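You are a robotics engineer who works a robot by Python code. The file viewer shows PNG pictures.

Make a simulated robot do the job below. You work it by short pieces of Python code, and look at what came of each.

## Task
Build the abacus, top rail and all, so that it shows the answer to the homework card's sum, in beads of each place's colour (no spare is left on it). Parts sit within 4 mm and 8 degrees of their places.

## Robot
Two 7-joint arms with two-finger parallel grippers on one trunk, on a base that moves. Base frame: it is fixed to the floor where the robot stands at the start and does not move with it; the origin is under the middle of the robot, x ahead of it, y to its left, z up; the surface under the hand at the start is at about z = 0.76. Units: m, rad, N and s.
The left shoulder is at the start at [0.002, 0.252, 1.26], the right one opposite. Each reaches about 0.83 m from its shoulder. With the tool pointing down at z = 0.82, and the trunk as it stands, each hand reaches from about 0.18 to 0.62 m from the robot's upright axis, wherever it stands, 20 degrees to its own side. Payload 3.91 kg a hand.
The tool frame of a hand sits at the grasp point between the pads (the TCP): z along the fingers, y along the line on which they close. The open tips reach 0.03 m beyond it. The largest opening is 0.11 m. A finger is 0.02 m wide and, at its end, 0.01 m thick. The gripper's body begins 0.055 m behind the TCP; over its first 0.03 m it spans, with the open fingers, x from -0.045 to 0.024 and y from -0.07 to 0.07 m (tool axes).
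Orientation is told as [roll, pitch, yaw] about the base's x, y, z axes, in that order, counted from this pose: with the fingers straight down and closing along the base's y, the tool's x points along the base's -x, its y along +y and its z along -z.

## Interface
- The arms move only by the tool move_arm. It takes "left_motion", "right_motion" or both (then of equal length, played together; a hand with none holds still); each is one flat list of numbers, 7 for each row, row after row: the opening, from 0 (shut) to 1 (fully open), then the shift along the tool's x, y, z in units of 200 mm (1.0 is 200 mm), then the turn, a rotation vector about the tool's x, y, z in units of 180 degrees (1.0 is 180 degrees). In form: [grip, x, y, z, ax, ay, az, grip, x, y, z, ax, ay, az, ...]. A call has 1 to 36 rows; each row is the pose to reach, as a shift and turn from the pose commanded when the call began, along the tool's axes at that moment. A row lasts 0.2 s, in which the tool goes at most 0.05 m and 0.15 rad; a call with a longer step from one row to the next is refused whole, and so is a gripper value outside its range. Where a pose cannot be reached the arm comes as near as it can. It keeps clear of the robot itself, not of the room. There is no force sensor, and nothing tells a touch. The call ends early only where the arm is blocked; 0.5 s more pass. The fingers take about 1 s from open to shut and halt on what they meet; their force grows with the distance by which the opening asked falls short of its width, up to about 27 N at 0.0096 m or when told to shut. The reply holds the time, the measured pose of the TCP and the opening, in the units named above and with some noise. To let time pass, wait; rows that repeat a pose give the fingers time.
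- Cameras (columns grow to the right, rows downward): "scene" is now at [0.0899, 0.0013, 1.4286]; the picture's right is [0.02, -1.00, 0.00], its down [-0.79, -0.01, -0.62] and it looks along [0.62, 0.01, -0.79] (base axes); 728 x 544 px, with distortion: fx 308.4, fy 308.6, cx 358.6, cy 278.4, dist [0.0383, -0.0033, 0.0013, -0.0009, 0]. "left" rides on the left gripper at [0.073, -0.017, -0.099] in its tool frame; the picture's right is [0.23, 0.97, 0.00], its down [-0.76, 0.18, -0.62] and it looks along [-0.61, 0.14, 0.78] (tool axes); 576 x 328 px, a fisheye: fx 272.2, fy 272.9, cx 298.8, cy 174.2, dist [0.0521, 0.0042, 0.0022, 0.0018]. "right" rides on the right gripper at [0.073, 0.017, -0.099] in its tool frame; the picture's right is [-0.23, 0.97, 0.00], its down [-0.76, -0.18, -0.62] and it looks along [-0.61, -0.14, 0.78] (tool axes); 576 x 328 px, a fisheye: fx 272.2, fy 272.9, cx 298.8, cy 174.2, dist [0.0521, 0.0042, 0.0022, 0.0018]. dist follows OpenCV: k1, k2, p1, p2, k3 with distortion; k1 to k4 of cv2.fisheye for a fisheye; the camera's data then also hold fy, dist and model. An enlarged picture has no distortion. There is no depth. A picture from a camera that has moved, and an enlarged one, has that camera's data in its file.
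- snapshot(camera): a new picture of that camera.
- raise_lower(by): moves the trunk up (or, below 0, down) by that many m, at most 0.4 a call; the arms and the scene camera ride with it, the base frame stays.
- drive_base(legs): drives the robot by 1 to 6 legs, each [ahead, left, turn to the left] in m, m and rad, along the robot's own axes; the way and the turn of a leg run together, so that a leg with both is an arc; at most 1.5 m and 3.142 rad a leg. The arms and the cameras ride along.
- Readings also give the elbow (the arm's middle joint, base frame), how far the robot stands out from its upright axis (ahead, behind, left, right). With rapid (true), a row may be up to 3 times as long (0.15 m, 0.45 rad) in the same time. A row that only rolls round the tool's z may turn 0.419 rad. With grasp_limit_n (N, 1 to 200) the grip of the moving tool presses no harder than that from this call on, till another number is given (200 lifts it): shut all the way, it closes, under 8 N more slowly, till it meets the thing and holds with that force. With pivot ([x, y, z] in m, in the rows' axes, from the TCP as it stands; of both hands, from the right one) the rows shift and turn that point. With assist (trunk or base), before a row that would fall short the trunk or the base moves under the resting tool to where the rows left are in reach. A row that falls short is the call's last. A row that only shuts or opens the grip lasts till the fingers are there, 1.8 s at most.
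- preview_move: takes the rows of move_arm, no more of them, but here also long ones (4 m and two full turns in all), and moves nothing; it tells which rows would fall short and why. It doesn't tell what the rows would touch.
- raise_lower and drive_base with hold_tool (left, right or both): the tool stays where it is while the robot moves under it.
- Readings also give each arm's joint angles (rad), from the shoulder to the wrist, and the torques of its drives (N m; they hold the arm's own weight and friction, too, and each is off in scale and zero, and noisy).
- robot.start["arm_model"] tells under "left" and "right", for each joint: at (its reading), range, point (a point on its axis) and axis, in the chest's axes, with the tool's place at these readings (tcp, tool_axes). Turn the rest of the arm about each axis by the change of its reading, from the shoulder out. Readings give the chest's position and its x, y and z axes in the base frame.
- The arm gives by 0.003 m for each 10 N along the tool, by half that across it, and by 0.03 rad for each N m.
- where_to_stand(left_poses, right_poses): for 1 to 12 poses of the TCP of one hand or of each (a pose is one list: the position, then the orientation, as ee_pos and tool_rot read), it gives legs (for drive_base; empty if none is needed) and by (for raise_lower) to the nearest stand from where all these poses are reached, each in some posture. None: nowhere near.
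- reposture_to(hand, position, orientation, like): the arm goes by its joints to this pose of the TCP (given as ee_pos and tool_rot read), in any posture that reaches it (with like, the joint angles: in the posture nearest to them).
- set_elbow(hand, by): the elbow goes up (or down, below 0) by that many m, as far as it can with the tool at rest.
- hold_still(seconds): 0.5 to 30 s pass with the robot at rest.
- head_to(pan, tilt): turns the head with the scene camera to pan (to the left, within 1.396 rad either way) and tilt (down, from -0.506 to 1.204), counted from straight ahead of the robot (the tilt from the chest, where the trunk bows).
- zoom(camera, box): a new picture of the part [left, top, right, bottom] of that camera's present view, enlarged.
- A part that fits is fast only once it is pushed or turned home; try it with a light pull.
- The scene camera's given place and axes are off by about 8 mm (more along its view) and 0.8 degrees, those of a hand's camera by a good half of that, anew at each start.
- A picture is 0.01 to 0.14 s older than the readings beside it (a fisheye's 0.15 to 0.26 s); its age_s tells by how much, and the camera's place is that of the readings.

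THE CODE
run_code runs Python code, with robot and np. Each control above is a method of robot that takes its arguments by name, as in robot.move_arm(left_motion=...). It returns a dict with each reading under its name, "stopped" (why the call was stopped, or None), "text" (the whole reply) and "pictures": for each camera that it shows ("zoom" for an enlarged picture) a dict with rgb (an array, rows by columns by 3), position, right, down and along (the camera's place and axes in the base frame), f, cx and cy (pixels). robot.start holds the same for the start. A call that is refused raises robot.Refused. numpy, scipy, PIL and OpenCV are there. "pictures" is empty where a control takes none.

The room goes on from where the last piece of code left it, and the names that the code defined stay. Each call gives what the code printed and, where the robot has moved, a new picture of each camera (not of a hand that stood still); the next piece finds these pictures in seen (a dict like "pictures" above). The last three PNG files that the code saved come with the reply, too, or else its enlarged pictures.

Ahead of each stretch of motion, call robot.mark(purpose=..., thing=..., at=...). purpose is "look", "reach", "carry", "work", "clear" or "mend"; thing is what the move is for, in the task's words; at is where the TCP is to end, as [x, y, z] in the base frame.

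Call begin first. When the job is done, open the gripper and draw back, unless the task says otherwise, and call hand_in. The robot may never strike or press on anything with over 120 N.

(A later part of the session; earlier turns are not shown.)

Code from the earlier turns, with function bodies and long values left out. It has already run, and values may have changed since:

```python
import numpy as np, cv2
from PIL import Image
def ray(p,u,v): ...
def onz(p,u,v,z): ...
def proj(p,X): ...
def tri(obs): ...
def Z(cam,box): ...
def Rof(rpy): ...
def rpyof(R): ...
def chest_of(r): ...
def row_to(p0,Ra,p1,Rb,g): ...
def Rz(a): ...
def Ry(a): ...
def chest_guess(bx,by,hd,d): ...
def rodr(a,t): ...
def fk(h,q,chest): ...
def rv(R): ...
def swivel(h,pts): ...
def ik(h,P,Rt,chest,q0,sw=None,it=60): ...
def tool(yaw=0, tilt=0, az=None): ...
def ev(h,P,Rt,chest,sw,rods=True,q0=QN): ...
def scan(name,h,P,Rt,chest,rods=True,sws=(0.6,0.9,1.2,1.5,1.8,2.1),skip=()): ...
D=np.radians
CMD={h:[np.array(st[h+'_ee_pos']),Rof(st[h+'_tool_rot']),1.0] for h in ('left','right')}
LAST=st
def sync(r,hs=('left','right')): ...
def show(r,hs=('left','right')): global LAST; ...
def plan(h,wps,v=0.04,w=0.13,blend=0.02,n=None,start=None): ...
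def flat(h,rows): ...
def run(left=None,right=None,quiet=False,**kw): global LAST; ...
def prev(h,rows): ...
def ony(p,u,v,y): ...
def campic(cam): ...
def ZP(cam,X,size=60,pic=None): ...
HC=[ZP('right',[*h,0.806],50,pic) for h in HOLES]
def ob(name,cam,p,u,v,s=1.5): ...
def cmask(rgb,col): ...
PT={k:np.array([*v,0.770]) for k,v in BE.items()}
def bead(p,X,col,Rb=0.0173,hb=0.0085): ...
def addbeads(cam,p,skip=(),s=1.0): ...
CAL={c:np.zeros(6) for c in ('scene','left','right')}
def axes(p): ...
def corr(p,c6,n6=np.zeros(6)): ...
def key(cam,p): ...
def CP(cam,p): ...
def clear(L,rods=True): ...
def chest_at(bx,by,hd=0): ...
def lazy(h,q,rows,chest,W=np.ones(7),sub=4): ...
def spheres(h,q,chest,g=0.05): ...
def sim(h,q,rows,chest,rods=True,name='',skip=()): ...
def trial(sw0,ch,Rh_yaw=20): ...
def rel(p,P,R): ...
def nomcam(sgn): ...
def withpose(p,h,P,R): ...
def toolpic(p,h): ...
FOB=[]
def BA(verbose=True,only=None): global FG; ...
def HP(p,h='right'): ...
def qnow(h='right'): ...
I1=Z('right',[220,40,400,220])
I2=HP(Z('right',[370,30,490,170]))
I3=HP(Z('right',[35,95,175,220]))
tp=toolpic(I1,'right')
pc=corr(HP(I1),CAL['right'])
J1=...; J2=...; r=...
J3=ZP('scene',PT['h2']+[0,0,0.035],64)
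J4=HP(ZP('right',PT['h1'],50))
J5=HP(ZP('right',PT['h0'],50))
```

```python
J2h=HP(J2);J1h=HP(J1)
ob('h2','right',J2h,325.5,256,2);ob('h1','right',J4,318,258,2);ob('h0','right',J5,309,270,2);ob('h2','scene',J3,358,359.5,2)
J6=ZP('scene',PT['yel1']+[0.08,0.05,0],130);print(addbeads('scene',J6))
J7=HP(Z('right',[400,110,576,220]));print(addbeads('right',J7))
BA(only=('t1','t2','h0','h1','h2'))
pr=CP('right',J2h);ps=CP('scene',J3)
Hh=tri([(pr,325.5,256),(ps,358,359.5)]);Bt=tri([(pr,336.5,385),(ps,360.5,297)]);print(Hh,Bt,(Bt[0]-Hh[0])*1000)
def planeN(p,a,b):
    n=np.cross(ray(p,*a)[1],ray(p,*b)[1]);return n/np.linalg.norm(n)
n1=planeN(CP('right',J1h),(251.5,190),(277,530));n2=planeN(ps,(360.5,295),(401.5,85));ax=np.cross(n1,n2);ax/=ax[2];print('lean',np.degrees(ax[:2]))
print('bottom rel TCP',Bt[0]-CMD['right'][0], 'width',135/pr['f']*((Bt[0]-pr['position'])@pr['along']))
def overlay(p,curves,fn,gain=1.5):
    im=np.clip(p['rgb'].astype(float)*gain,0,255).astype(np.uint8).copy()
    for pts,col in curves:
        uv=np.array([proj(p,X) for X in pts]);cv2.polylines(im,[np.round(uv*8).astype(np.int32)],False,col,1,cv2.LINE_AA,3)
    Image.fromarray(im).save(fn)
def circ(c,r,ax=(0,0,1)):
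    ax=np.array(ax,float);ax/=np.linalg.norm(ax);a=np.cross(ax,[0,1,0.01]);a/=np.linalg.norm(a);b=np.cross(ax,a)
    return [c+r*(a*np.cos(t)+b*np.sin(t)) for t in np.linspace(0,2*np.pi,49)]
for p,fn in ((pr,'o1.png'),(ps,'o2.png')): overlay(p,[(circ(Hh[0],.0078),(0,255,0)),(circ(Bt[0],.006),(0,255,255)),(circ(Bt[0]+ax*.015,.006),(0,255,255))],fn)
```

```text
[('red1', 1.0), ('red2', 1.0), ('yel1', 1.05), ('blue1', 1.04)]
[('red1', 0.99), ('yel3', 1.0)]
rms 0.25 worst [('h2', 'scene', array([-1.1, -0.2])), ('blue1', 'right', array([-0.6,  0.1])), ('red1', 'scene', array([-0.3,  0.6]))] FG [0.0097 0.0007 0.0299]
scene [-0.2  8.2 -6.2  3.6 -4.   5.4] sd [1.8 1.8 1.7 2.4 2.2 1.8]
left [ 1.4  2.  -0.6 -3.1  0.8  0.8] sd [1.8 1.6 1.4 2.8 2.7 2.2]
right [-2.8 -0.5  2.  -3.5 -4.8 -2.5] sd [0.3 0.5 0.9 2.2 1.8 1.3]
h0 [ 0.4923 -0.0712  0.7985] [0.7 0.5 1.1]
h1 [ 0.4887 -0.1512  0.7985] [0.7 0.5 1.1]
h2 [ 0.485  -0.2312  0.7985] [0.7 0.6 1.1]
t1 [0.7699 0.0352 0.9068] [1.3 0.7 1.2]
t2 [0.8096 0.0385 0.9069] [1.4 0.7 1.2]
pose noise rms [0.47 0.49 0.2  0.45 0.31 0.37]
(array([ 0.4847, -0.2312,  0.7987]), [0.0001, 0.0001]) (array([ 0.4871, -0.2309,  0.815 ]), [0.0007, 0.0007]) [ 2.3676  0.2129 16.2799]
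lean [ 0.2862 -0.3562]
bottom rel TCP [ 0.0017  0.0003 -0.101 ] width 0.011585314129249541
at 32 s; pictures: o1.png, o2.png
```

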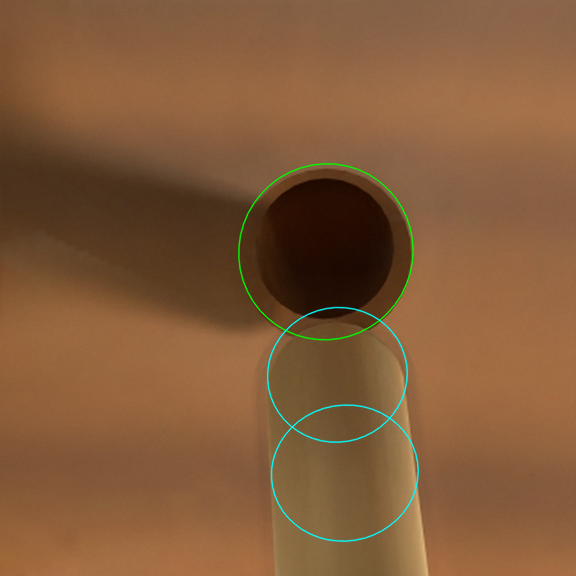

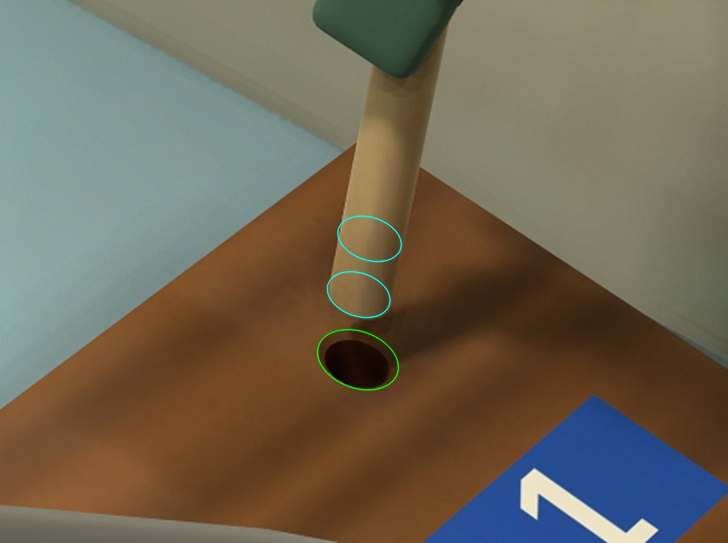

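```python
def fkz(r,h='right'): return fk(h,r[h+'_joint angles'],chest_of(r))[0]
def force(r,r0,h='right'):
    p,R,pts,axs=fk(h,r[h+'_joint angles'],chest_of(r));J=np.vstack([np.cross(axs,p-pts).T,axs.T])
    dt=np.array(r[h+'_joint torques'])-np.array(r0[h+'_joint torques'])
    Wt=np.diag([1,1,1,1,3,3,3.]);return np.linalg.lstsq(np.vstack([Wt@J.T,np.c_[np.zeros((3,3)),2*np.eye(3)]]),np.r_[Wt@dt,0,0,0],rcond=None)[0][:3]
r0=LAST;P=CMD['right'][0]+[-0.0021,-0.0002,0]
rows=plan('right',[(P-[0,0,0.008],None,0),(P-[0,0,0.032],None,0)],v=0.007,blend=0.003)
robot.mark(purpose='carry',thing='first rod into the 1s hole',at=(P-[0,0,0.044]).tolist())
r=run(right=rows);print(len(rows),force(r,r0),fkz(r)-fkz(r0))
K1=ZP('right',PT['h2'],100);K2=ZP('scene',PT['h2']+[0,0,0.035],64)
```

```text
t 33.7 stopped None base [0.0792, 0.2914, 0.298] chest [0.119, 0.3016, 1.1617]
right [ 0.4831 -0.2323  0.8839] rpy [ -0.2 -15.   11.9] err mm [-0.2 -0.9 -0.1] deg [-0.17  0.01 -0.13] w 0.0112
   q [2.267, 2.225, -1.939, 2.028, 1.375, -1.234, -0.075] elbow [0.1254, -0.2536, 1.0991] sw 1.54 tq [-2.67, -4.32, 9.57, 0.88, 0.08, 0.27, 0.19]
7 [-0.1541  0.1782  1.0637] [-0.0003  0.0007 -0.0333]
at 34 s; pictures: scene, right, 128_zoom.png, 130_zoom.png
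```

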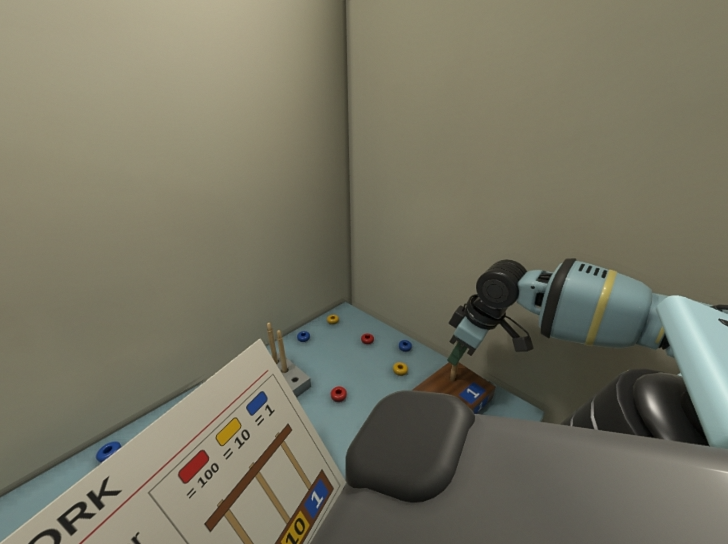

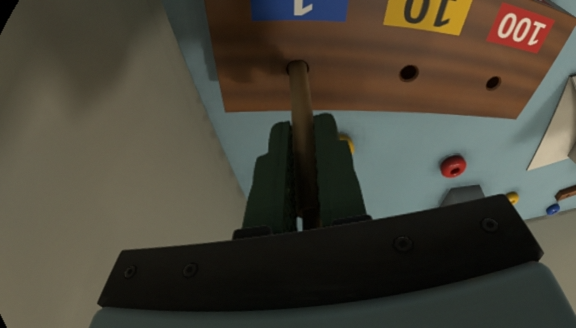

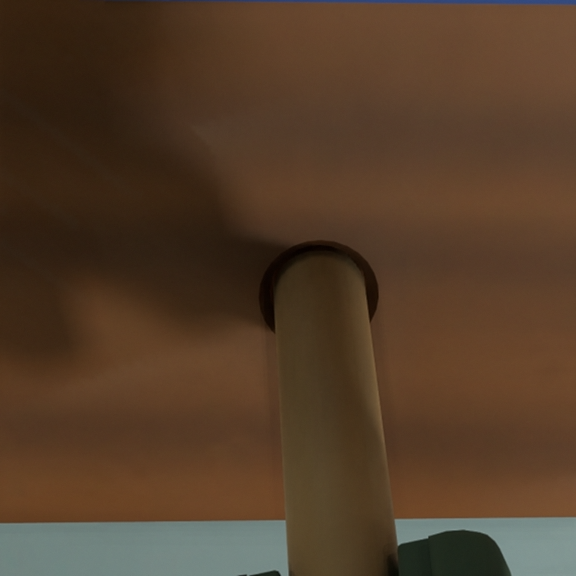

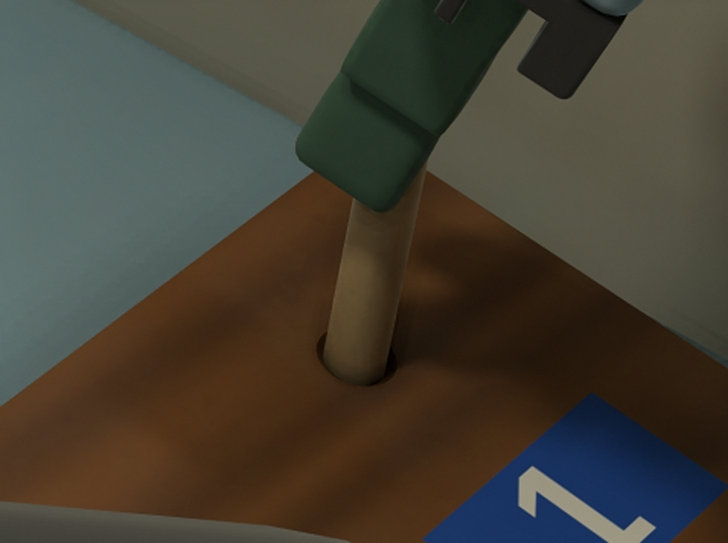

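```python
r0=LAST;P=CMD['right'][0].copy()
def zstep(dz,n,h='right',g=None,**kw):
    P,R,g0=CMD[h];g=g0 if g is None else g
    return run(**{h:[(P+[0,0,dz*(0.5-0.5*np.cos(np.pi*(i+1)/n))],R,g) for i in range(n)]},quiet=True,**kw)
def rep(r,r0,h='right'):
    print('cmd z %.4f'%CMD[h][0][2],'read',np.array(r[h+'_ee_pos']),'fk d',((fkz(r,h)-fkz(r0,h))*1000).round(1),'F',force(r,r0,h).round(1),'rot',np.degrees(rv(Rof(r[h+'_tool_rot'])@CMD[h][1].T)).round(2),'w',r[h+'_grip_width'],r['stopped'])
robot.mark(purpose='work',thing='press the first rod home',at=(P-[0,0,0.014]).tolist())
r=zstep(-0.015,5);rep(r,r0)
K3=Z('right',[220,0,400,220]);K4=ZP('scene',PT['h2']+[0,0,0.035],64)
```

```text
cmd z 0.8690 read [ 0.4836 -0.232   0.8725] fk d [ -0.8  -0.2 -10.9] F [  2.5   0.2 -10.3] rot [-0.27 -0.07 -0.16] w 0.0112 None
at 35 s; pictures: scene, right, 133_zoom.png, 135_zoom.png
```

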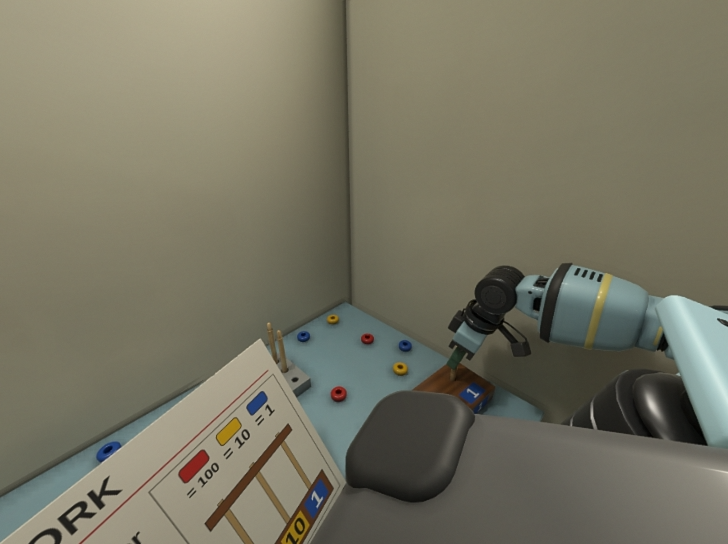

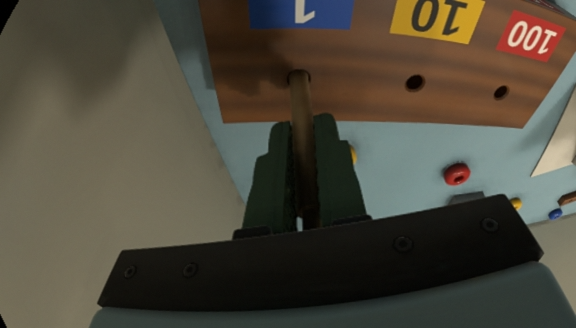

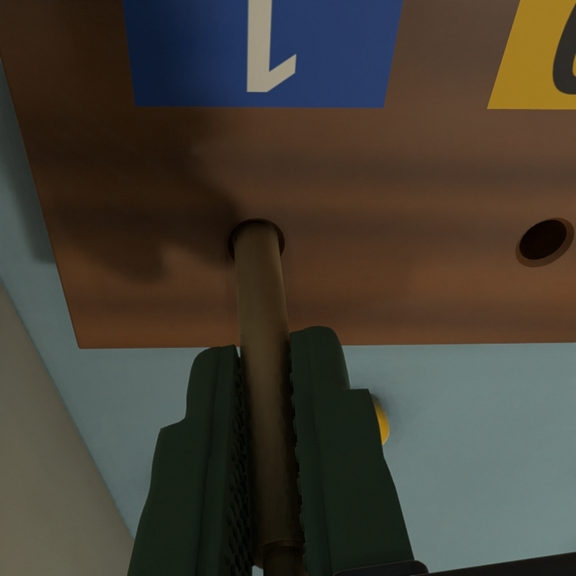

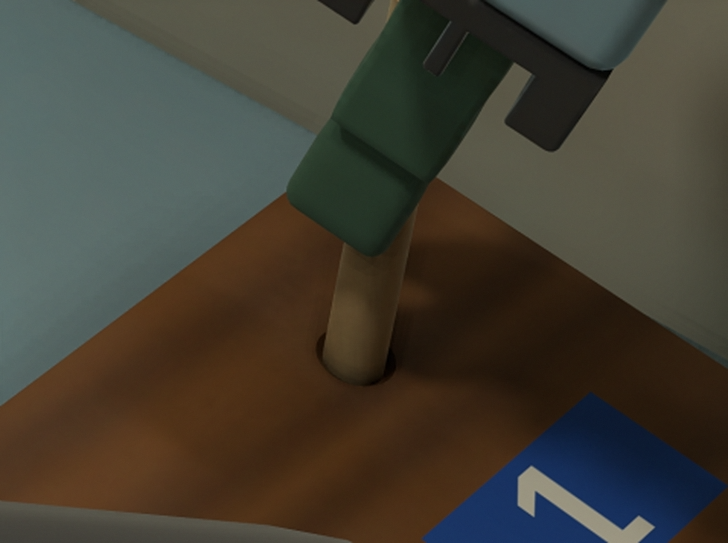

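```python
r=zstep(-0.005,3);rep(r,r0)
K5=Z('right',[220,0,400,220])
```

```text
cmd z 0.8640 read [ 0.4838 -0.2315  0.8722] fk d [ -0.7  -0.1 -12.6] F [  2.2   1.9 -19.4] rot [-0.47 -0.17 -0.04] w 0.0113 None
at 36 s; pictures: scene, 138_zoom.png
```

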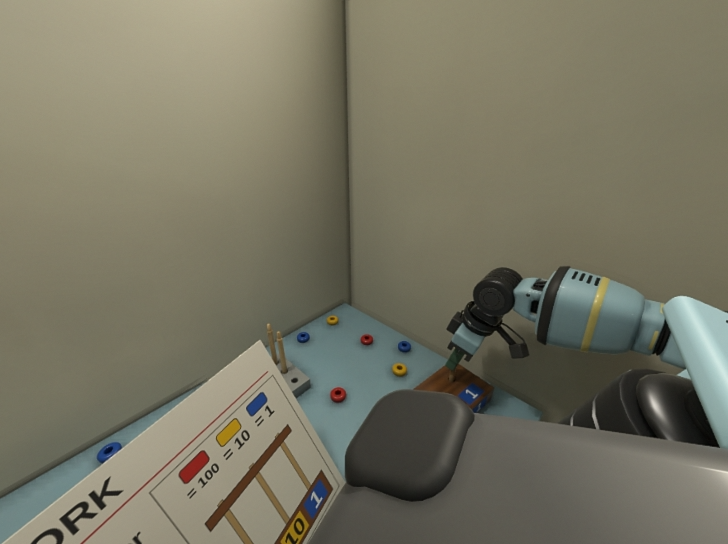

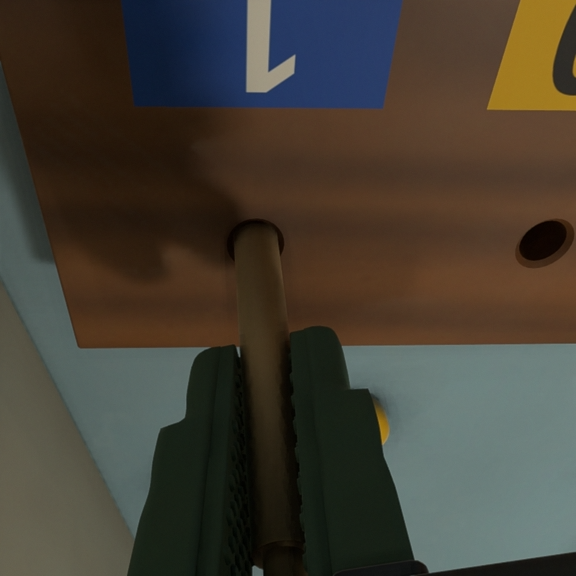

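```python
def shift(a,b,box):
    g=[cv2.cvtColor(np.ascontiguousarray(p['rgb']),cv2.COLOR_RGB2GRAY)[box[1]:box[3],box[0]:box[2]].astype(np.float32) for p in (a,b)]
    M=np.eye(2,3,dtype=np.float32)
    s,_=cv2.phaseCorrelate(g[0],g[1],cv2.createHanningWindow(g[0].shape[::-1],cv2.CV_32F));M[:,2]=s
    try: _,M=cv2.findTransformECC(g[0],g[1],M,cv2.MOTION_TRANSLATION,(3,60,1e-5),None,3)
    except Exception as e: pass
    return M[:,2].round(1)
robot.mark(purpose='work',thing='light pull on the first rod',at=[*CMD['right'][0][:2],0.8747])
r=zstep(0.0107,4);rep(r,r0)
K6=Z('right',[220,0,400,220])
for a in (K5,K6): print('label',shift(K3,a,(110,20,420,130)),'hole',shift(K3,a,(490,190,576,290)),'bead',shift(K3,a,(378,380,420,460)),'rod ring',shift(K3,a,(252,525,305,575)))
```

```text
cmd z 0.8747 read [ 0.4831 -0.2317  0.8766] fk d [-0.8 -0.7 -8.6] F [-1.1  0.7  0.6] rot [-0.19 -0.17 -0.03] w 0.0112 None
label [-0.8  0.5] hole [-0.1  0.9] bead [-0.2 -0.3] rod ring [-0.1  0.1]
label [-1.3 -4.9] hole [-2.5 -4.9] bead [-0.5 -3.3] rod ring [-0.1  0.5]
at 37 s; pictures: scene, right, 141_zoom.png
```

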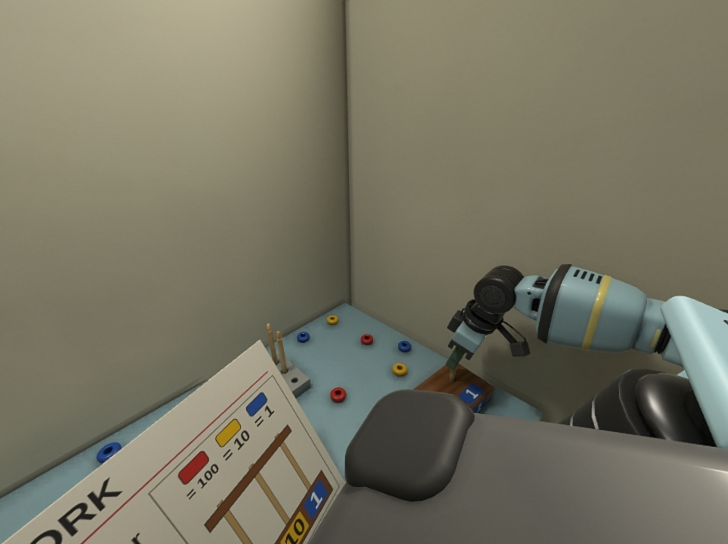

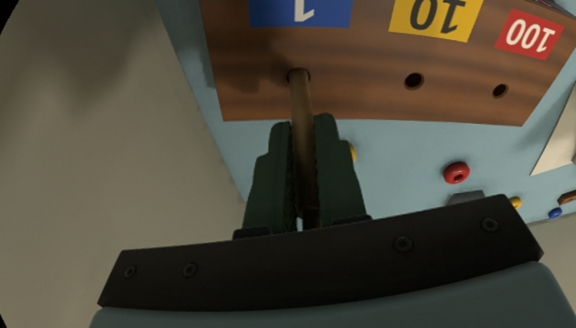

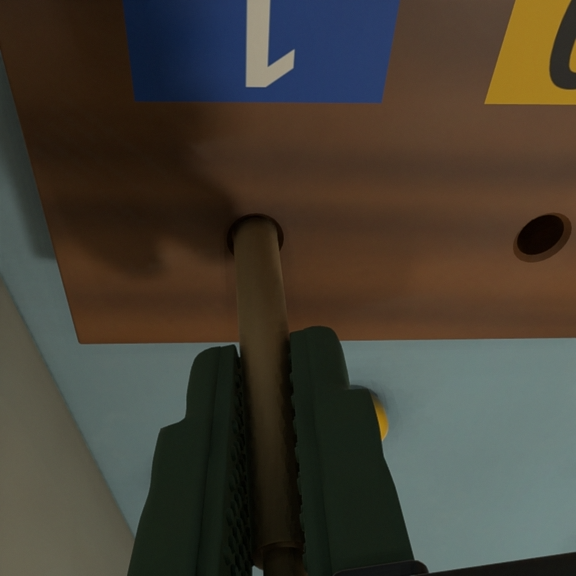

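```python
im=(255*np.clip(HC[0]['rgb'][160:370,210:420]/140.,0,1)**0.55).astype(np.uint8);Image.fromarray(cv2.resize(im,None,fx=3.5,fy=3.5,interpolation=cv2.INTER_CUBIC)).save('o1.png')
p=CP('right',HC[0]);h0=onz(p,316,263,PT['h0'][2])
q=dict(p);q['rgb']=(255*np.clip(p['rgb']/140.,0,1)**0.55).astype(np.uint8)
overlay(q,[(circ(h0,.0078),(0,255,0)),(circ(h0-[0,0,.0015],.0063),(0,255,255)),(circ(h0-[0,0,.028],.0063),(255,255,0))],'o2.png',1)
```

```text
at 37 s; pictures: o1.png, o2.png
```

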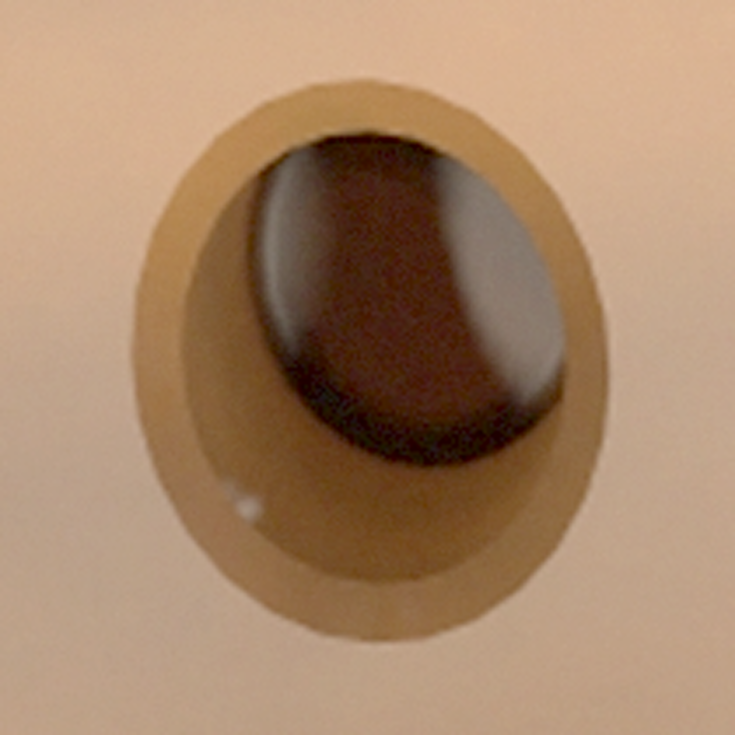

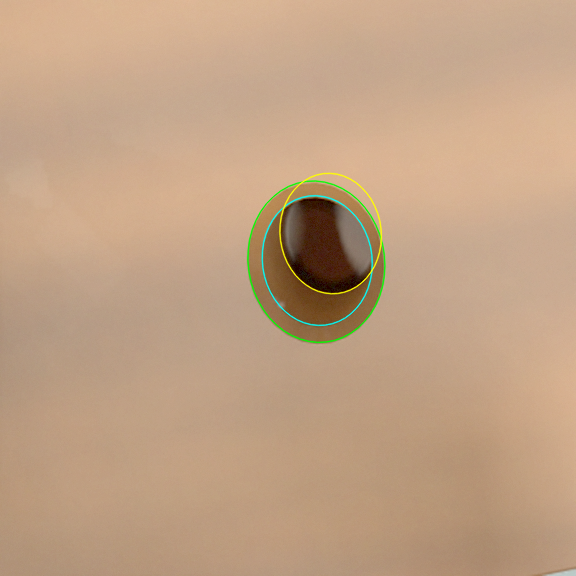

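```python
P=CMD['right'][0].copy();R=CMD['right'][1];zs=0.8724
robot.mark(purpose='work',thing='lift the first rod clear and press it home again',at=[P[0],P[1],zs])
zz=[0.882,0.895,0.903,0.903,0.896,0.886,0.877,0.870,0.864,0.860,0.859,0.859]
r=run(right=[(np.r_[P[:2],z],R,0) for z in zz],quiet=True);rep(r,r0)
box=[250,20,350,120]
M1=Z('right',box);M1b=Z('right',[220,0,400,220]);print('slip',shift(K3,M1b,(252,525,305,575)))
robot.mark(purpose='work',thing='light pull on the first rod',at=[P[0],P[1],zs+0.001])
r=zstep(zs+0.0011-0.859,5);rep(r,r0)
M2=Z('right',box);M2b=Z('right',[220,0,400,220])
for a in (M1b,M2b): print('label',shift(K3,a,(110,20,420,130)),'hole',shift(K3,a,(490,190,576,290)),'bead',shift(K3,a,(378,380,420,460)),'rod ring',shift(K3,a,(252,525,305,575)))
```

```text
cmd z 0.8590 read [ 0.4838 -0.2305  0.869 ] fk d [  0.5   0.3 -14.4] F [  2.5   0.6 -23.4] rot [-0.33 -0.55 -0.03] w 0.0113 None
slip [-1.1 20.5]
cmd z 0.8735 read [ 0.4837 -0.2311  0.873 ] fk d [ -0.8  -0.  -11.2] F [-2.  -0.6 -0.5] rot [ 0.03 -0.42 -0.1 ] w 0.0113 None
label [-1.5 -0.1] hole [4.4 3.7] bead [1.2 1.8] rod ring [-1.1 20.5]
label [-2.2 -8. ] hole [-1.2 -5.7] bead [-0.3 -3.5] rod ring [-1.  20.9]
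at 41 s; pictures: scene, 145_zoom.png, 147_zoom.png, 148_zoom.png
```

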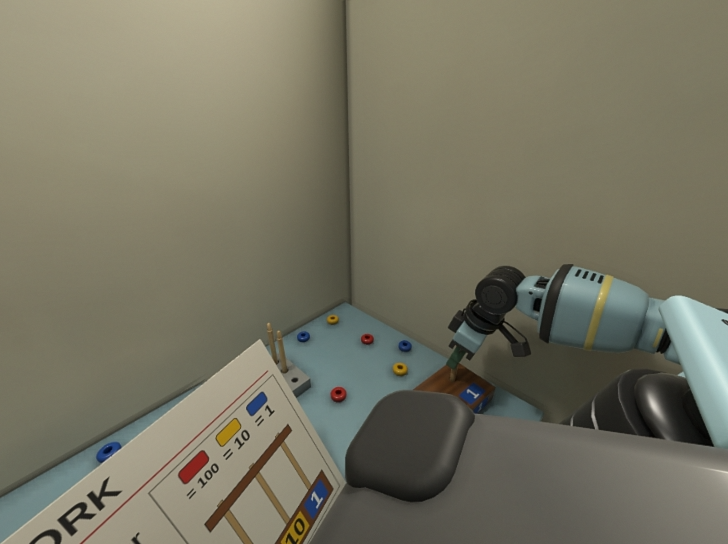

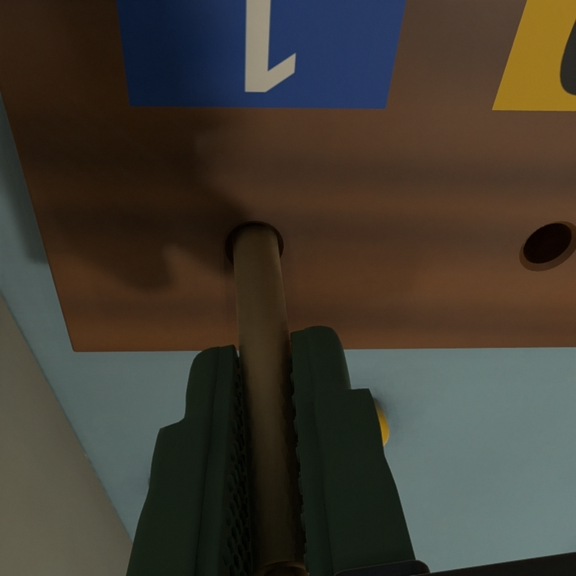

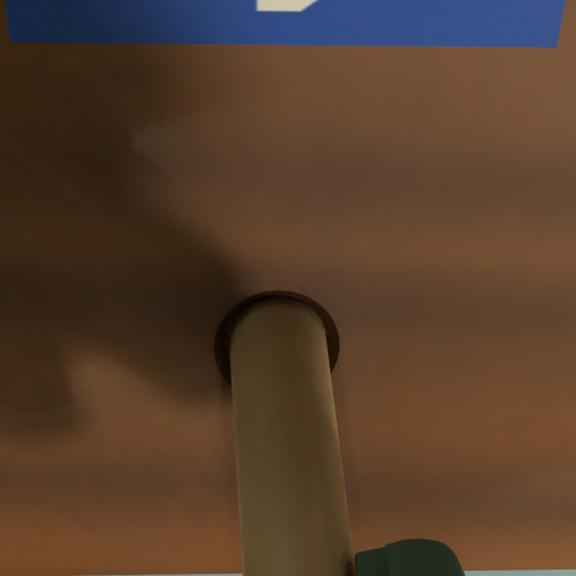

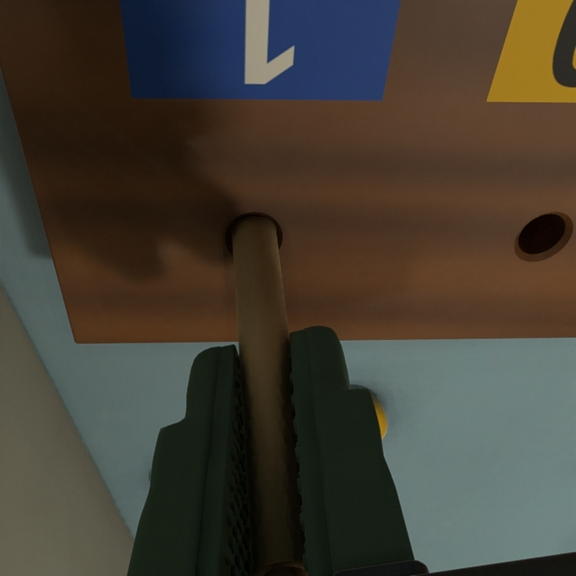

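```python
P=CMD['right'][0].copy();R=CMD['right'][1]
robot.mark(purpose='carry',thing='first rod onto the bottom of its hole',at=[P[0],P[1],0.868])
r=zstep(0.868-P[2],2);rep(r,r0)
robot.mark(purpose='clear',thing='first rod',at=[P[0],P[1],0.955])
P=CMD['right'][0].copy()
r=run(right=[(P,R,0.3)],quiet=True)
def grab_rod(name,P):
    G=np.r_[PT[name][:2],0.868];Rg=tool(D(5),D(15))
    rows=plan('right',[(P+[0,0,0.095],None,0.3),([0.64,-0.085,0.975],None,0.33),(G+[-0.02,-0.004,0.085],Rg,0.36),(G,Rg,0.36)],v=0.038,blend=0.016)
    sim('right',qnow(),rows,chest_of(LAST),True,name,('body','cam','wrist'));print([x[0].round(3).tolist() for x in rows[:5]+rows[-5:]])
    robot.mark(purpose='reach',thing='next rod',at=G.tolist())
    return run(right=rows)
r=grab_rod('t1',P)
N1=Z('right',[220,40,400,220]);N2=ZP('scene',PT['h2']+[0,0,0.06],80)
print(ony(toolpic(N1,'right'),288,545,0))
```

```text
cmd z 0.8680 read [ 0.4838 -0.2312  0.8686] fk d [ -0.4   0.1 -14.9] F [-1.3  0.4 -1.8] rot [ 0.04 -0.47 -0.1 ] w 0.0113 None
t1        n17 err0 lim0.34 sw1.82 [ 2.01  1.02 -1.89  1.43  1.45 -1.05  0.68] rwall:4up bwall:14bo card:6ca table:15bo rods:8fo
[[0.483, -0.231, 0.877], [0.483, -0.231, 0.91], [0.484, -0.231, 0.946], [0.498, -0.217, 0.964], [0.525, -0.193, 0.966], [0.732, 0.012, 0.957], [0.751, 0.03, 0.942], [0.76, 0.033, 0.908], [0.768, 0.035, 0.877], [0.77, 0.035, 0.868]]
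t 46.2 stopped None base [0.0792, 0.2914, 0.298] chest [0.1179, 0.3008, 1.1658]
right [0.7706 0.0356 0.869 ] rpy [  0.2 -15.1   4.9] err mm [0.7 0.4 1. ] deg [ 0.18 -0.11 -0.03] w 0.0395
   q [2.0, 1.018, -1.888, 1.422, 1.449, -1.038, 0.677] elbow [0.4777, -0.1328, 1.1455] sw 1.82 tq [17.72, 0.3, 9.16, -0.43, -0.15, 0.26, 0.17]
[-0.01    0.     -0.0183]
at 46 s; pictures: scene, right, 153_zoom.png, 155_zoom.png
```

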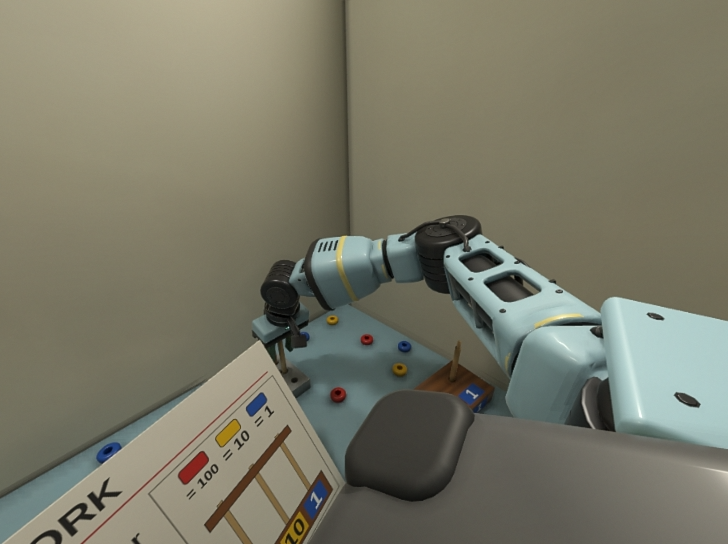

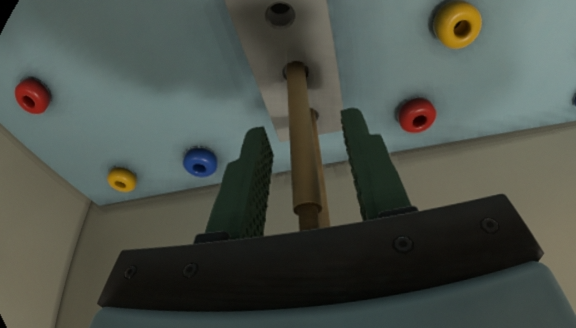

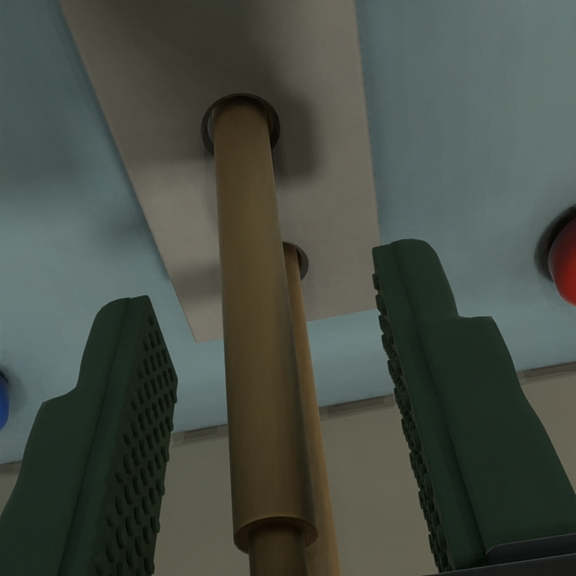

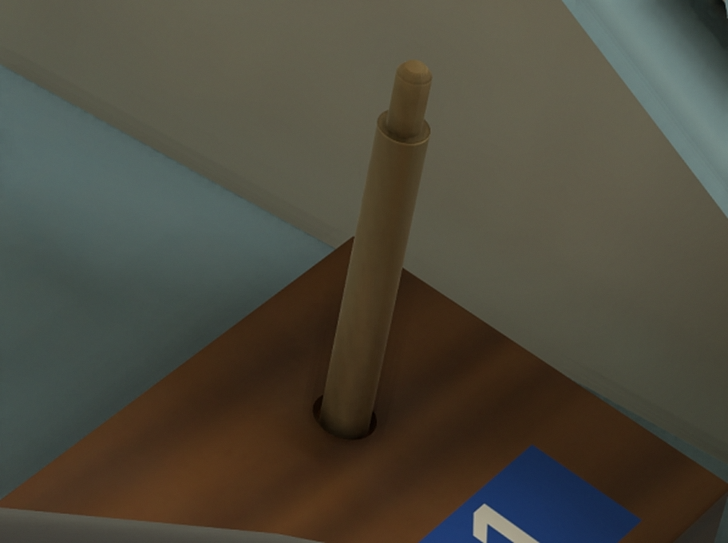

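```python
print(addbeads('right',HP(Z('right',[390,0,500,140]))),addbeads('right',HP(Z('right',[90,130,230,205]))))
def carry_rod(hn,dy=0):
    P=CMD['right'][0]+[0,dy,0];R=CMD['right'][1]
    r=run(right=[(P,R,0.3),(P,R,0.0),(P,R,0.0)] if dy else [(P,R,0.0)],quiet=True);print('w',r['right_grip_width'])
    if not 0.009<r['right_grip_width']<0.013: return r
    Rh=tool(D(12),D(15));T=np.r_[PT[hn][:2],0.912]
    rows=plan('right',[(P+[0,0,0.068],None,0),((P+T)/2*[1,1,0]+[0,0,0.945],None,0),(T+[0.008,0.004,0.02],Rh,0),(T,Rh,0)],v=0.032,blend=0.011)
    sim('right',qnow(),rows,chest_of(LAST),False,hn);print([x[0].round(3).tolist() for x in rows[:4]])
    robot.mark(purpose='carry',thing='rod to its hole in the abacus base',at=[*T[:2],0.872])
    return run(right=rows)
r=carry_rod('h1',-0.0013)
O1=HP(Z('right',[220,0,400,220]));O2=HP(ZP('right',PT['h1'],60));O3=ZP('scene',PT['h1']+[0,0,0.06],70)
```

```text
[('red3', 1.06), ('yel3', 1.14)] [('blue2', 1.07), ('yel2', 1.06)]
w 0.011
h1        n15 err0 lim0.26 sw1.58 [ 2.16  2.14 -1.87  2.25  1.34 -1.24  0.23] rwall:4up bwall:14bo card:6ca table:16bo
[[0.77, 0.034, 0.878], [0.77, 0.034, 0.908], [0.765, 0.031, 0.934], [0.742, 0.015, 0.938]]
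t 50.6 stopped None base [0.0792, 0.2914, 0.298] chest [0.1197, 0.3015, 1.1627]
right [ 0.4886 -0.1504  0.9116] rpy [  0.  -15.2  11.7] err mm [-0.1  0.8 -0.4] deg [ 0.05 -0.24 -0.25] w 0.011
   q [2.169, 2.147, -1.866, 2.26, 1.34, -1.244, 0.234] elbow [0.15, -0.2592, 1.1192] sw 1.57 tq [-1.46, -2.0, 8.47, 1.21, -0.2, 0.24, 0.22]
at 51 s; pictures: scene, right, 161_zoom.png, 163_zoom.png, 165_zoom.png
```

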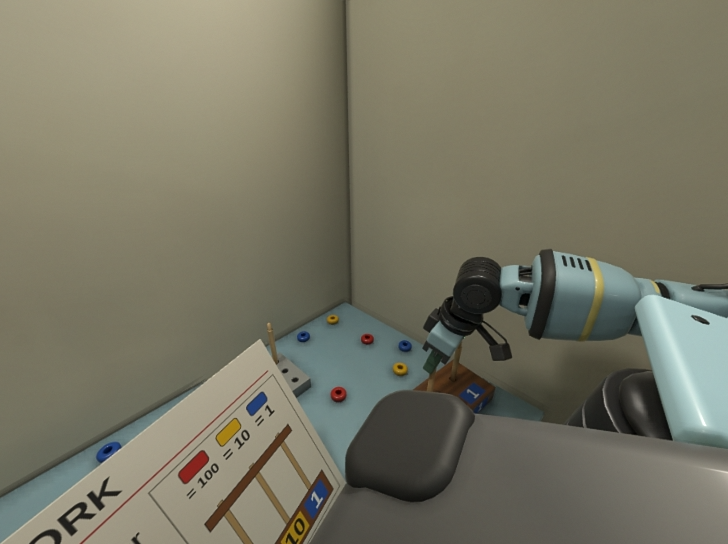

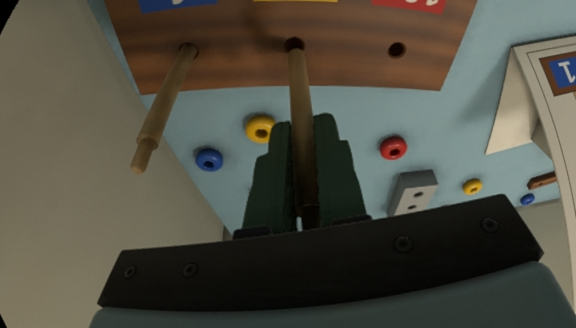

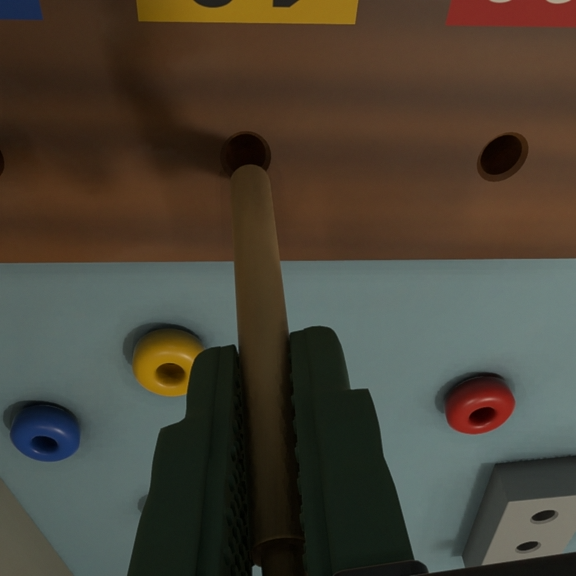

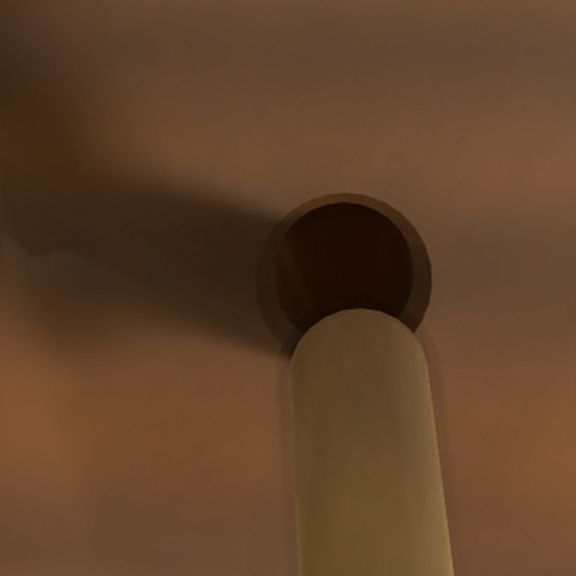

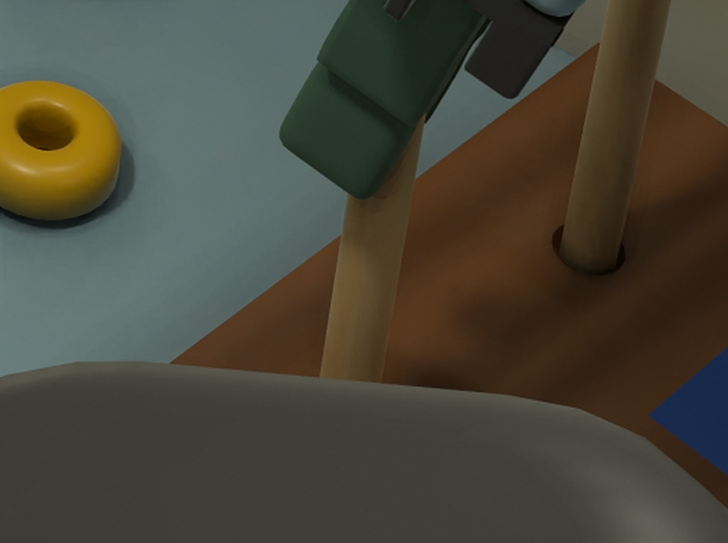

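```python
ob('h1','right',O2,344,280,2);ob('h0','right',O1,503,157,1);ob('h2','scene',O3,588.5,249.5,2);print(addbeads('right',O1))
BA(only=('h0','h1','h2','t2'))
pr=CP('right',O2);ps=CP('scene',O3)
Hh=onz(pr,344,280,PT['h1'][2]);B=onz(pr,359,376,CMD['right'][0][2]-0.0997);print(Hh,B,(B-Hh)*1000)
n2=planeN(ps,(352.5,370),(378.5,220));o,d=ray(pr,359,376);t=((ps['position']-o)@n2)/(d@n2);print('with scene',o+d*t,(o+d*t-Hh)*1000)
n1=planeN(CP('right',O1),(250,185),(277,530));ax=np.cross(n1,n2);ax/=ax[2];print('lean',np.degrees(ax[:2]))
```

```text
[('red1', 1.01), ('yel1', 0.99), ('blue1', 1.06)]
rms 0.29 worst [('yel1', 'right', array([1.8, 0.5])), ('h2', 'scene', array([-1.2, -0.3])), ('red1', 'scene', array([-0. ,  0.7]))] FG [0.0097 0.0007 0.0299]
scene [-0.8  7.6 -6.   2.7 -3.3  5.6] sd [1.7 1.8 1.5 2.2 2.1 1.7]
left [ 1.5  2.  -0.3 -2.8  0.1  1. ] sd [1.8 1.6 1.4 2.8 2.6 2.1]
right [-2.7 -0.4  2.1 -2.6 -5.3 -2.5] sd [0.3 0.5 0.9 2.  1.6 1.2]
h0 [ 0.492  -0.0712  0.7986] [0.6 0.4 1. ]
h1 [ 0.4883 -0.1511  0.7986] [0.6 0.4 1. ]
h2 [ 0.4847 -0.2311  0.7986] [0.7 0.5 1. ]
t2 [0.8096 0.0384 0.9065] [1.3 0.7 1.2]
pose noise rms [0.46 0.47 0.3  0.44 0.41 0.47]
[ 0.4883 -0.1511  0.7986] [ 0.4895 -0.1505  0.8123] [ 1.2327  0.6269 13.6965]
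with scene [ 0.49   -0.1505  0.8115] [ 1.6525  0.6532 12.9401]
lean [-0.6514 -0.4191]
at 51 s; pictures: none, as the robot has not moved
```

```python
def insert_rod(off,what):
    r0=LAST;P=CMD['right'][0]-np.r_[off,0];R=CMD['right'][1]
    robot.mark(purpose='carry',thing=what,at=[P[0],P[1],0.872])
    r=run(right=[(np.r_[P[:2],z],R,0) for z in (0.910,0.906,0.901,0.895,0.887,0.879,0.873,0.869,0.8675)],quiet=True);rep(r,r0);return r
r=insert_rod([0.0014,0.0006],'second rod into the 10s hole, pressed to the bottom')
O4=Z('right',[220,0,400,220]);print('slip',shift(O1,O4,(252,525,305,575)))
```

```text
cmd z 0.8675 read [ 0.4879 -0.1518  0.8724] fk d [ -1.2  -0.8 -39.8] F [  1.2   0.4 -11.9] rot [ 0.13 -0.34 -0.07] w 0.011 None
slip [-0.1  0.4]
at 53 s; pictures: scene, right, 168_zoom.png
```

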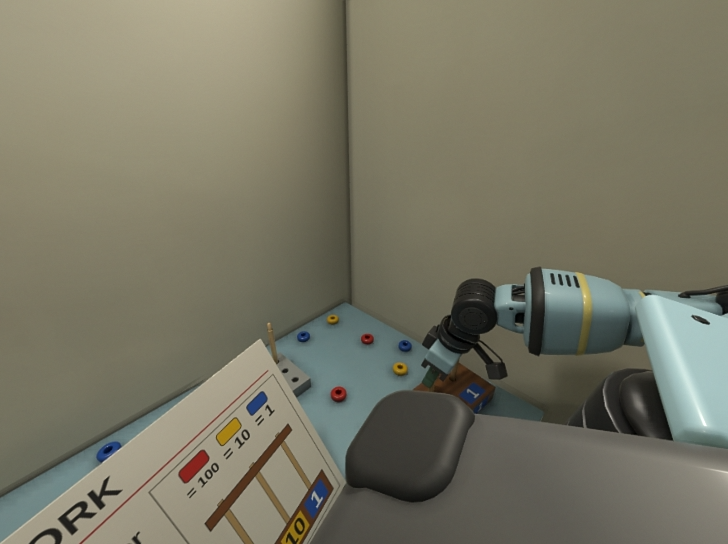

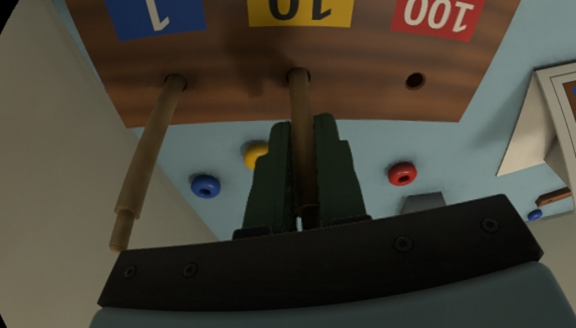

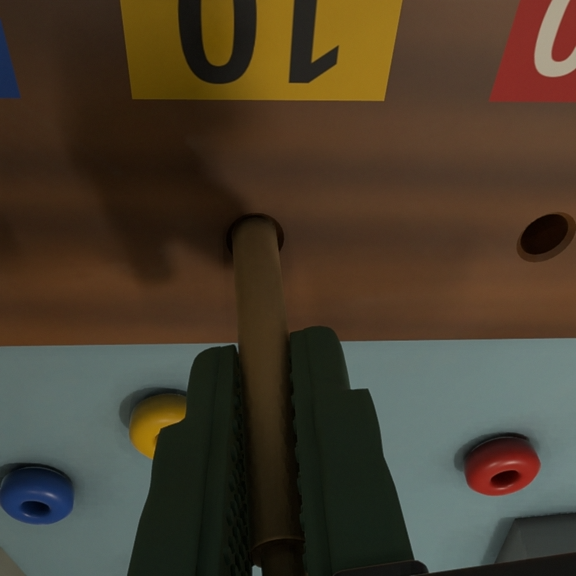

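```python
P=CMD['right'][0]+[0,0,0.004];R=CMD['right'][1]
robot.mark(purpose='clear',thing='second rod',at=[P[0],P[1],0.96])
r=run(right=[(P,R,0.0),(P,R,0.3),(P,R,0.3)],quiet=True);print(r['right_grip_width'])
PT['t2']=PT['t2']+[-0.0005,-0.001,0]
r=grab_rod('t2',P)
N3=Z('right',[220,40,400,220])
print(addbeads('right',HP(Z('right',[380,20,480,130]))),addbeads('right',HP(Z('right',[60,100,220,190]))))
```

```text
0.0331
t2        n16 err0 lim0.24 sw1.79 [ 1.95  0.92 -1.8   1.22  1.49 -1.07  0.55] rwall:4up bwall:10bo card:7ca table:15bo rods:9fo
[[0.487, -0.152, 0.881], [0.487, -0.152, 0.916], [0.489, -0.151, 0.952], [0.51, -0.142, 0.968], [0.545, -0.127, 0.97], [0.765, 0.014, 0.957], [0.789, 0.032, 0.944], [0.799, 0.035, 0.911], [0.807, 0.037, 0.877], [0.809, 0.037, 0.868]]
t 57.2 stopped None base [0.0792, 0.2914, 0.298] chest [0.1188, 0.3009, 1.1612]
right [0.8097 0.0374 0.8677] rpy [  0.1 -15.    4.9] err mm [ 0.6  0.  -0.3] deg [ 0.11  0.06 -0.1 ] w 0.039
   q [1.941, 0.918, -1.789, 1.206, 1.491, -1.073, 0.548] elbow [0.4976, -0.1065, 1.1302] sw 1.78 tq [19.58, 1.39, 8.34, -0.73, -0.24, 0.27, 0.2]
[('red3', 1.11)] [('blue2', 1.07), ('yel2', 1.06)]
at 57 s; pictures: scene, right, 172_zoom.png, 173_zoom.png, 174_zoom.png
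```

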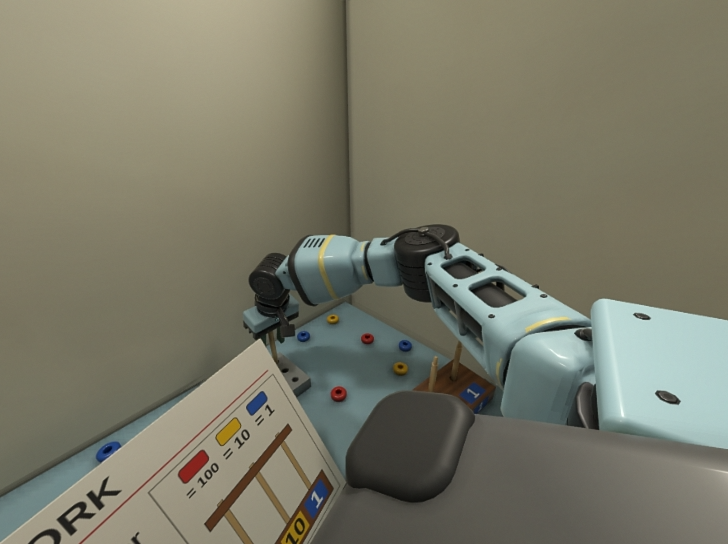

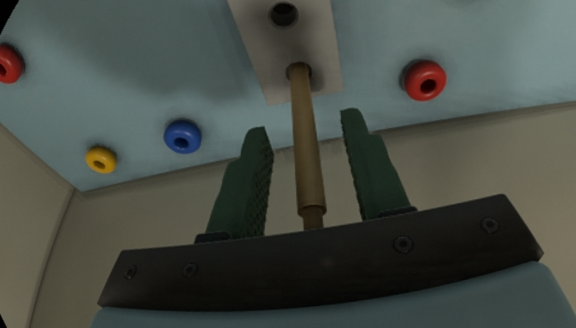

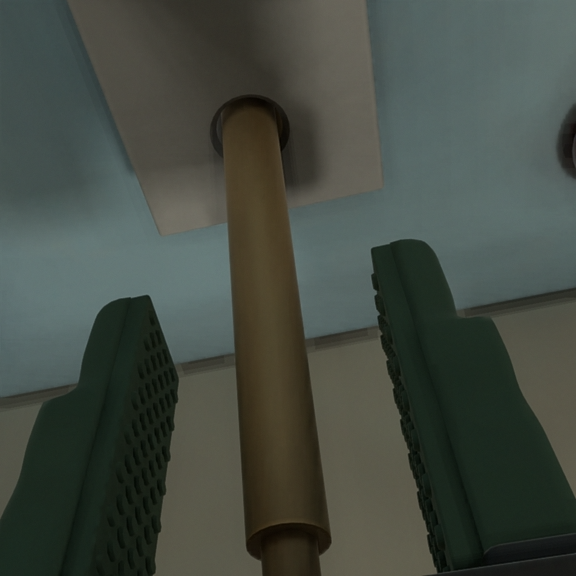

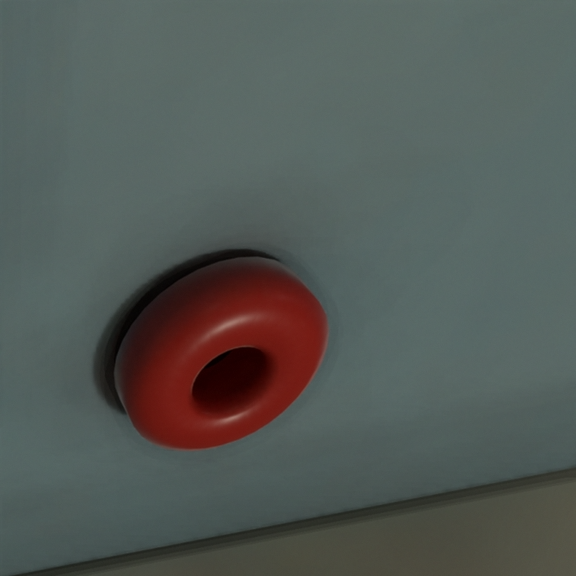

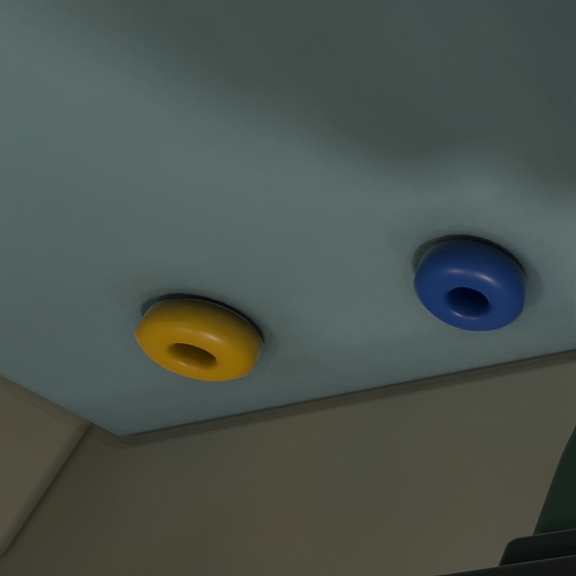

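```python
r=carry_rod('h0')
O1=HP(Z('right',[220,0,400,220]));O2=HP(ZP('right',PT['h0'],60));O3=ZP('scene',PT['h1']+[0,0,0.09],110)
```

```text
w 0.011
h0        n15 err0 lim0.09 sw1.61 [ 2.13  1.99 -1.88  2.42  1.24 -1.25  0.57] rwall:4up bwall:10bo card:6bo table:16bo
[[0.809, 0.037, 0.878], [0.809, 0.037, 0.908], [0.804, 0.036, 0.933], [0.777, 0.027, 0.938]]
t 61.4 stopped None base [0.0792, 0.2914, 0.298] chest [0.1191, 0.3004, 1.1623]
right [ 0.4915 -0.0721  0.9133] rpy [  0.1 -15.   11.8] err mm [-0.5 -0.9  1.3] deg [ 0.06  0.   -0.18] w 0.0109
   q [2.1, 1.986, -1.864, 2.424, 1.246, -1.236, 0.576] elbow [0.2017, -0.2682, 1.1367] sw 1.63 tq [0.73, -1.51, 7.89, 1.12, -0.23, 0.24, 0.21]
at 61 s; pictures: scene, right, 178_zoom.png, 180_zoom.png, 182_zoom.png
```

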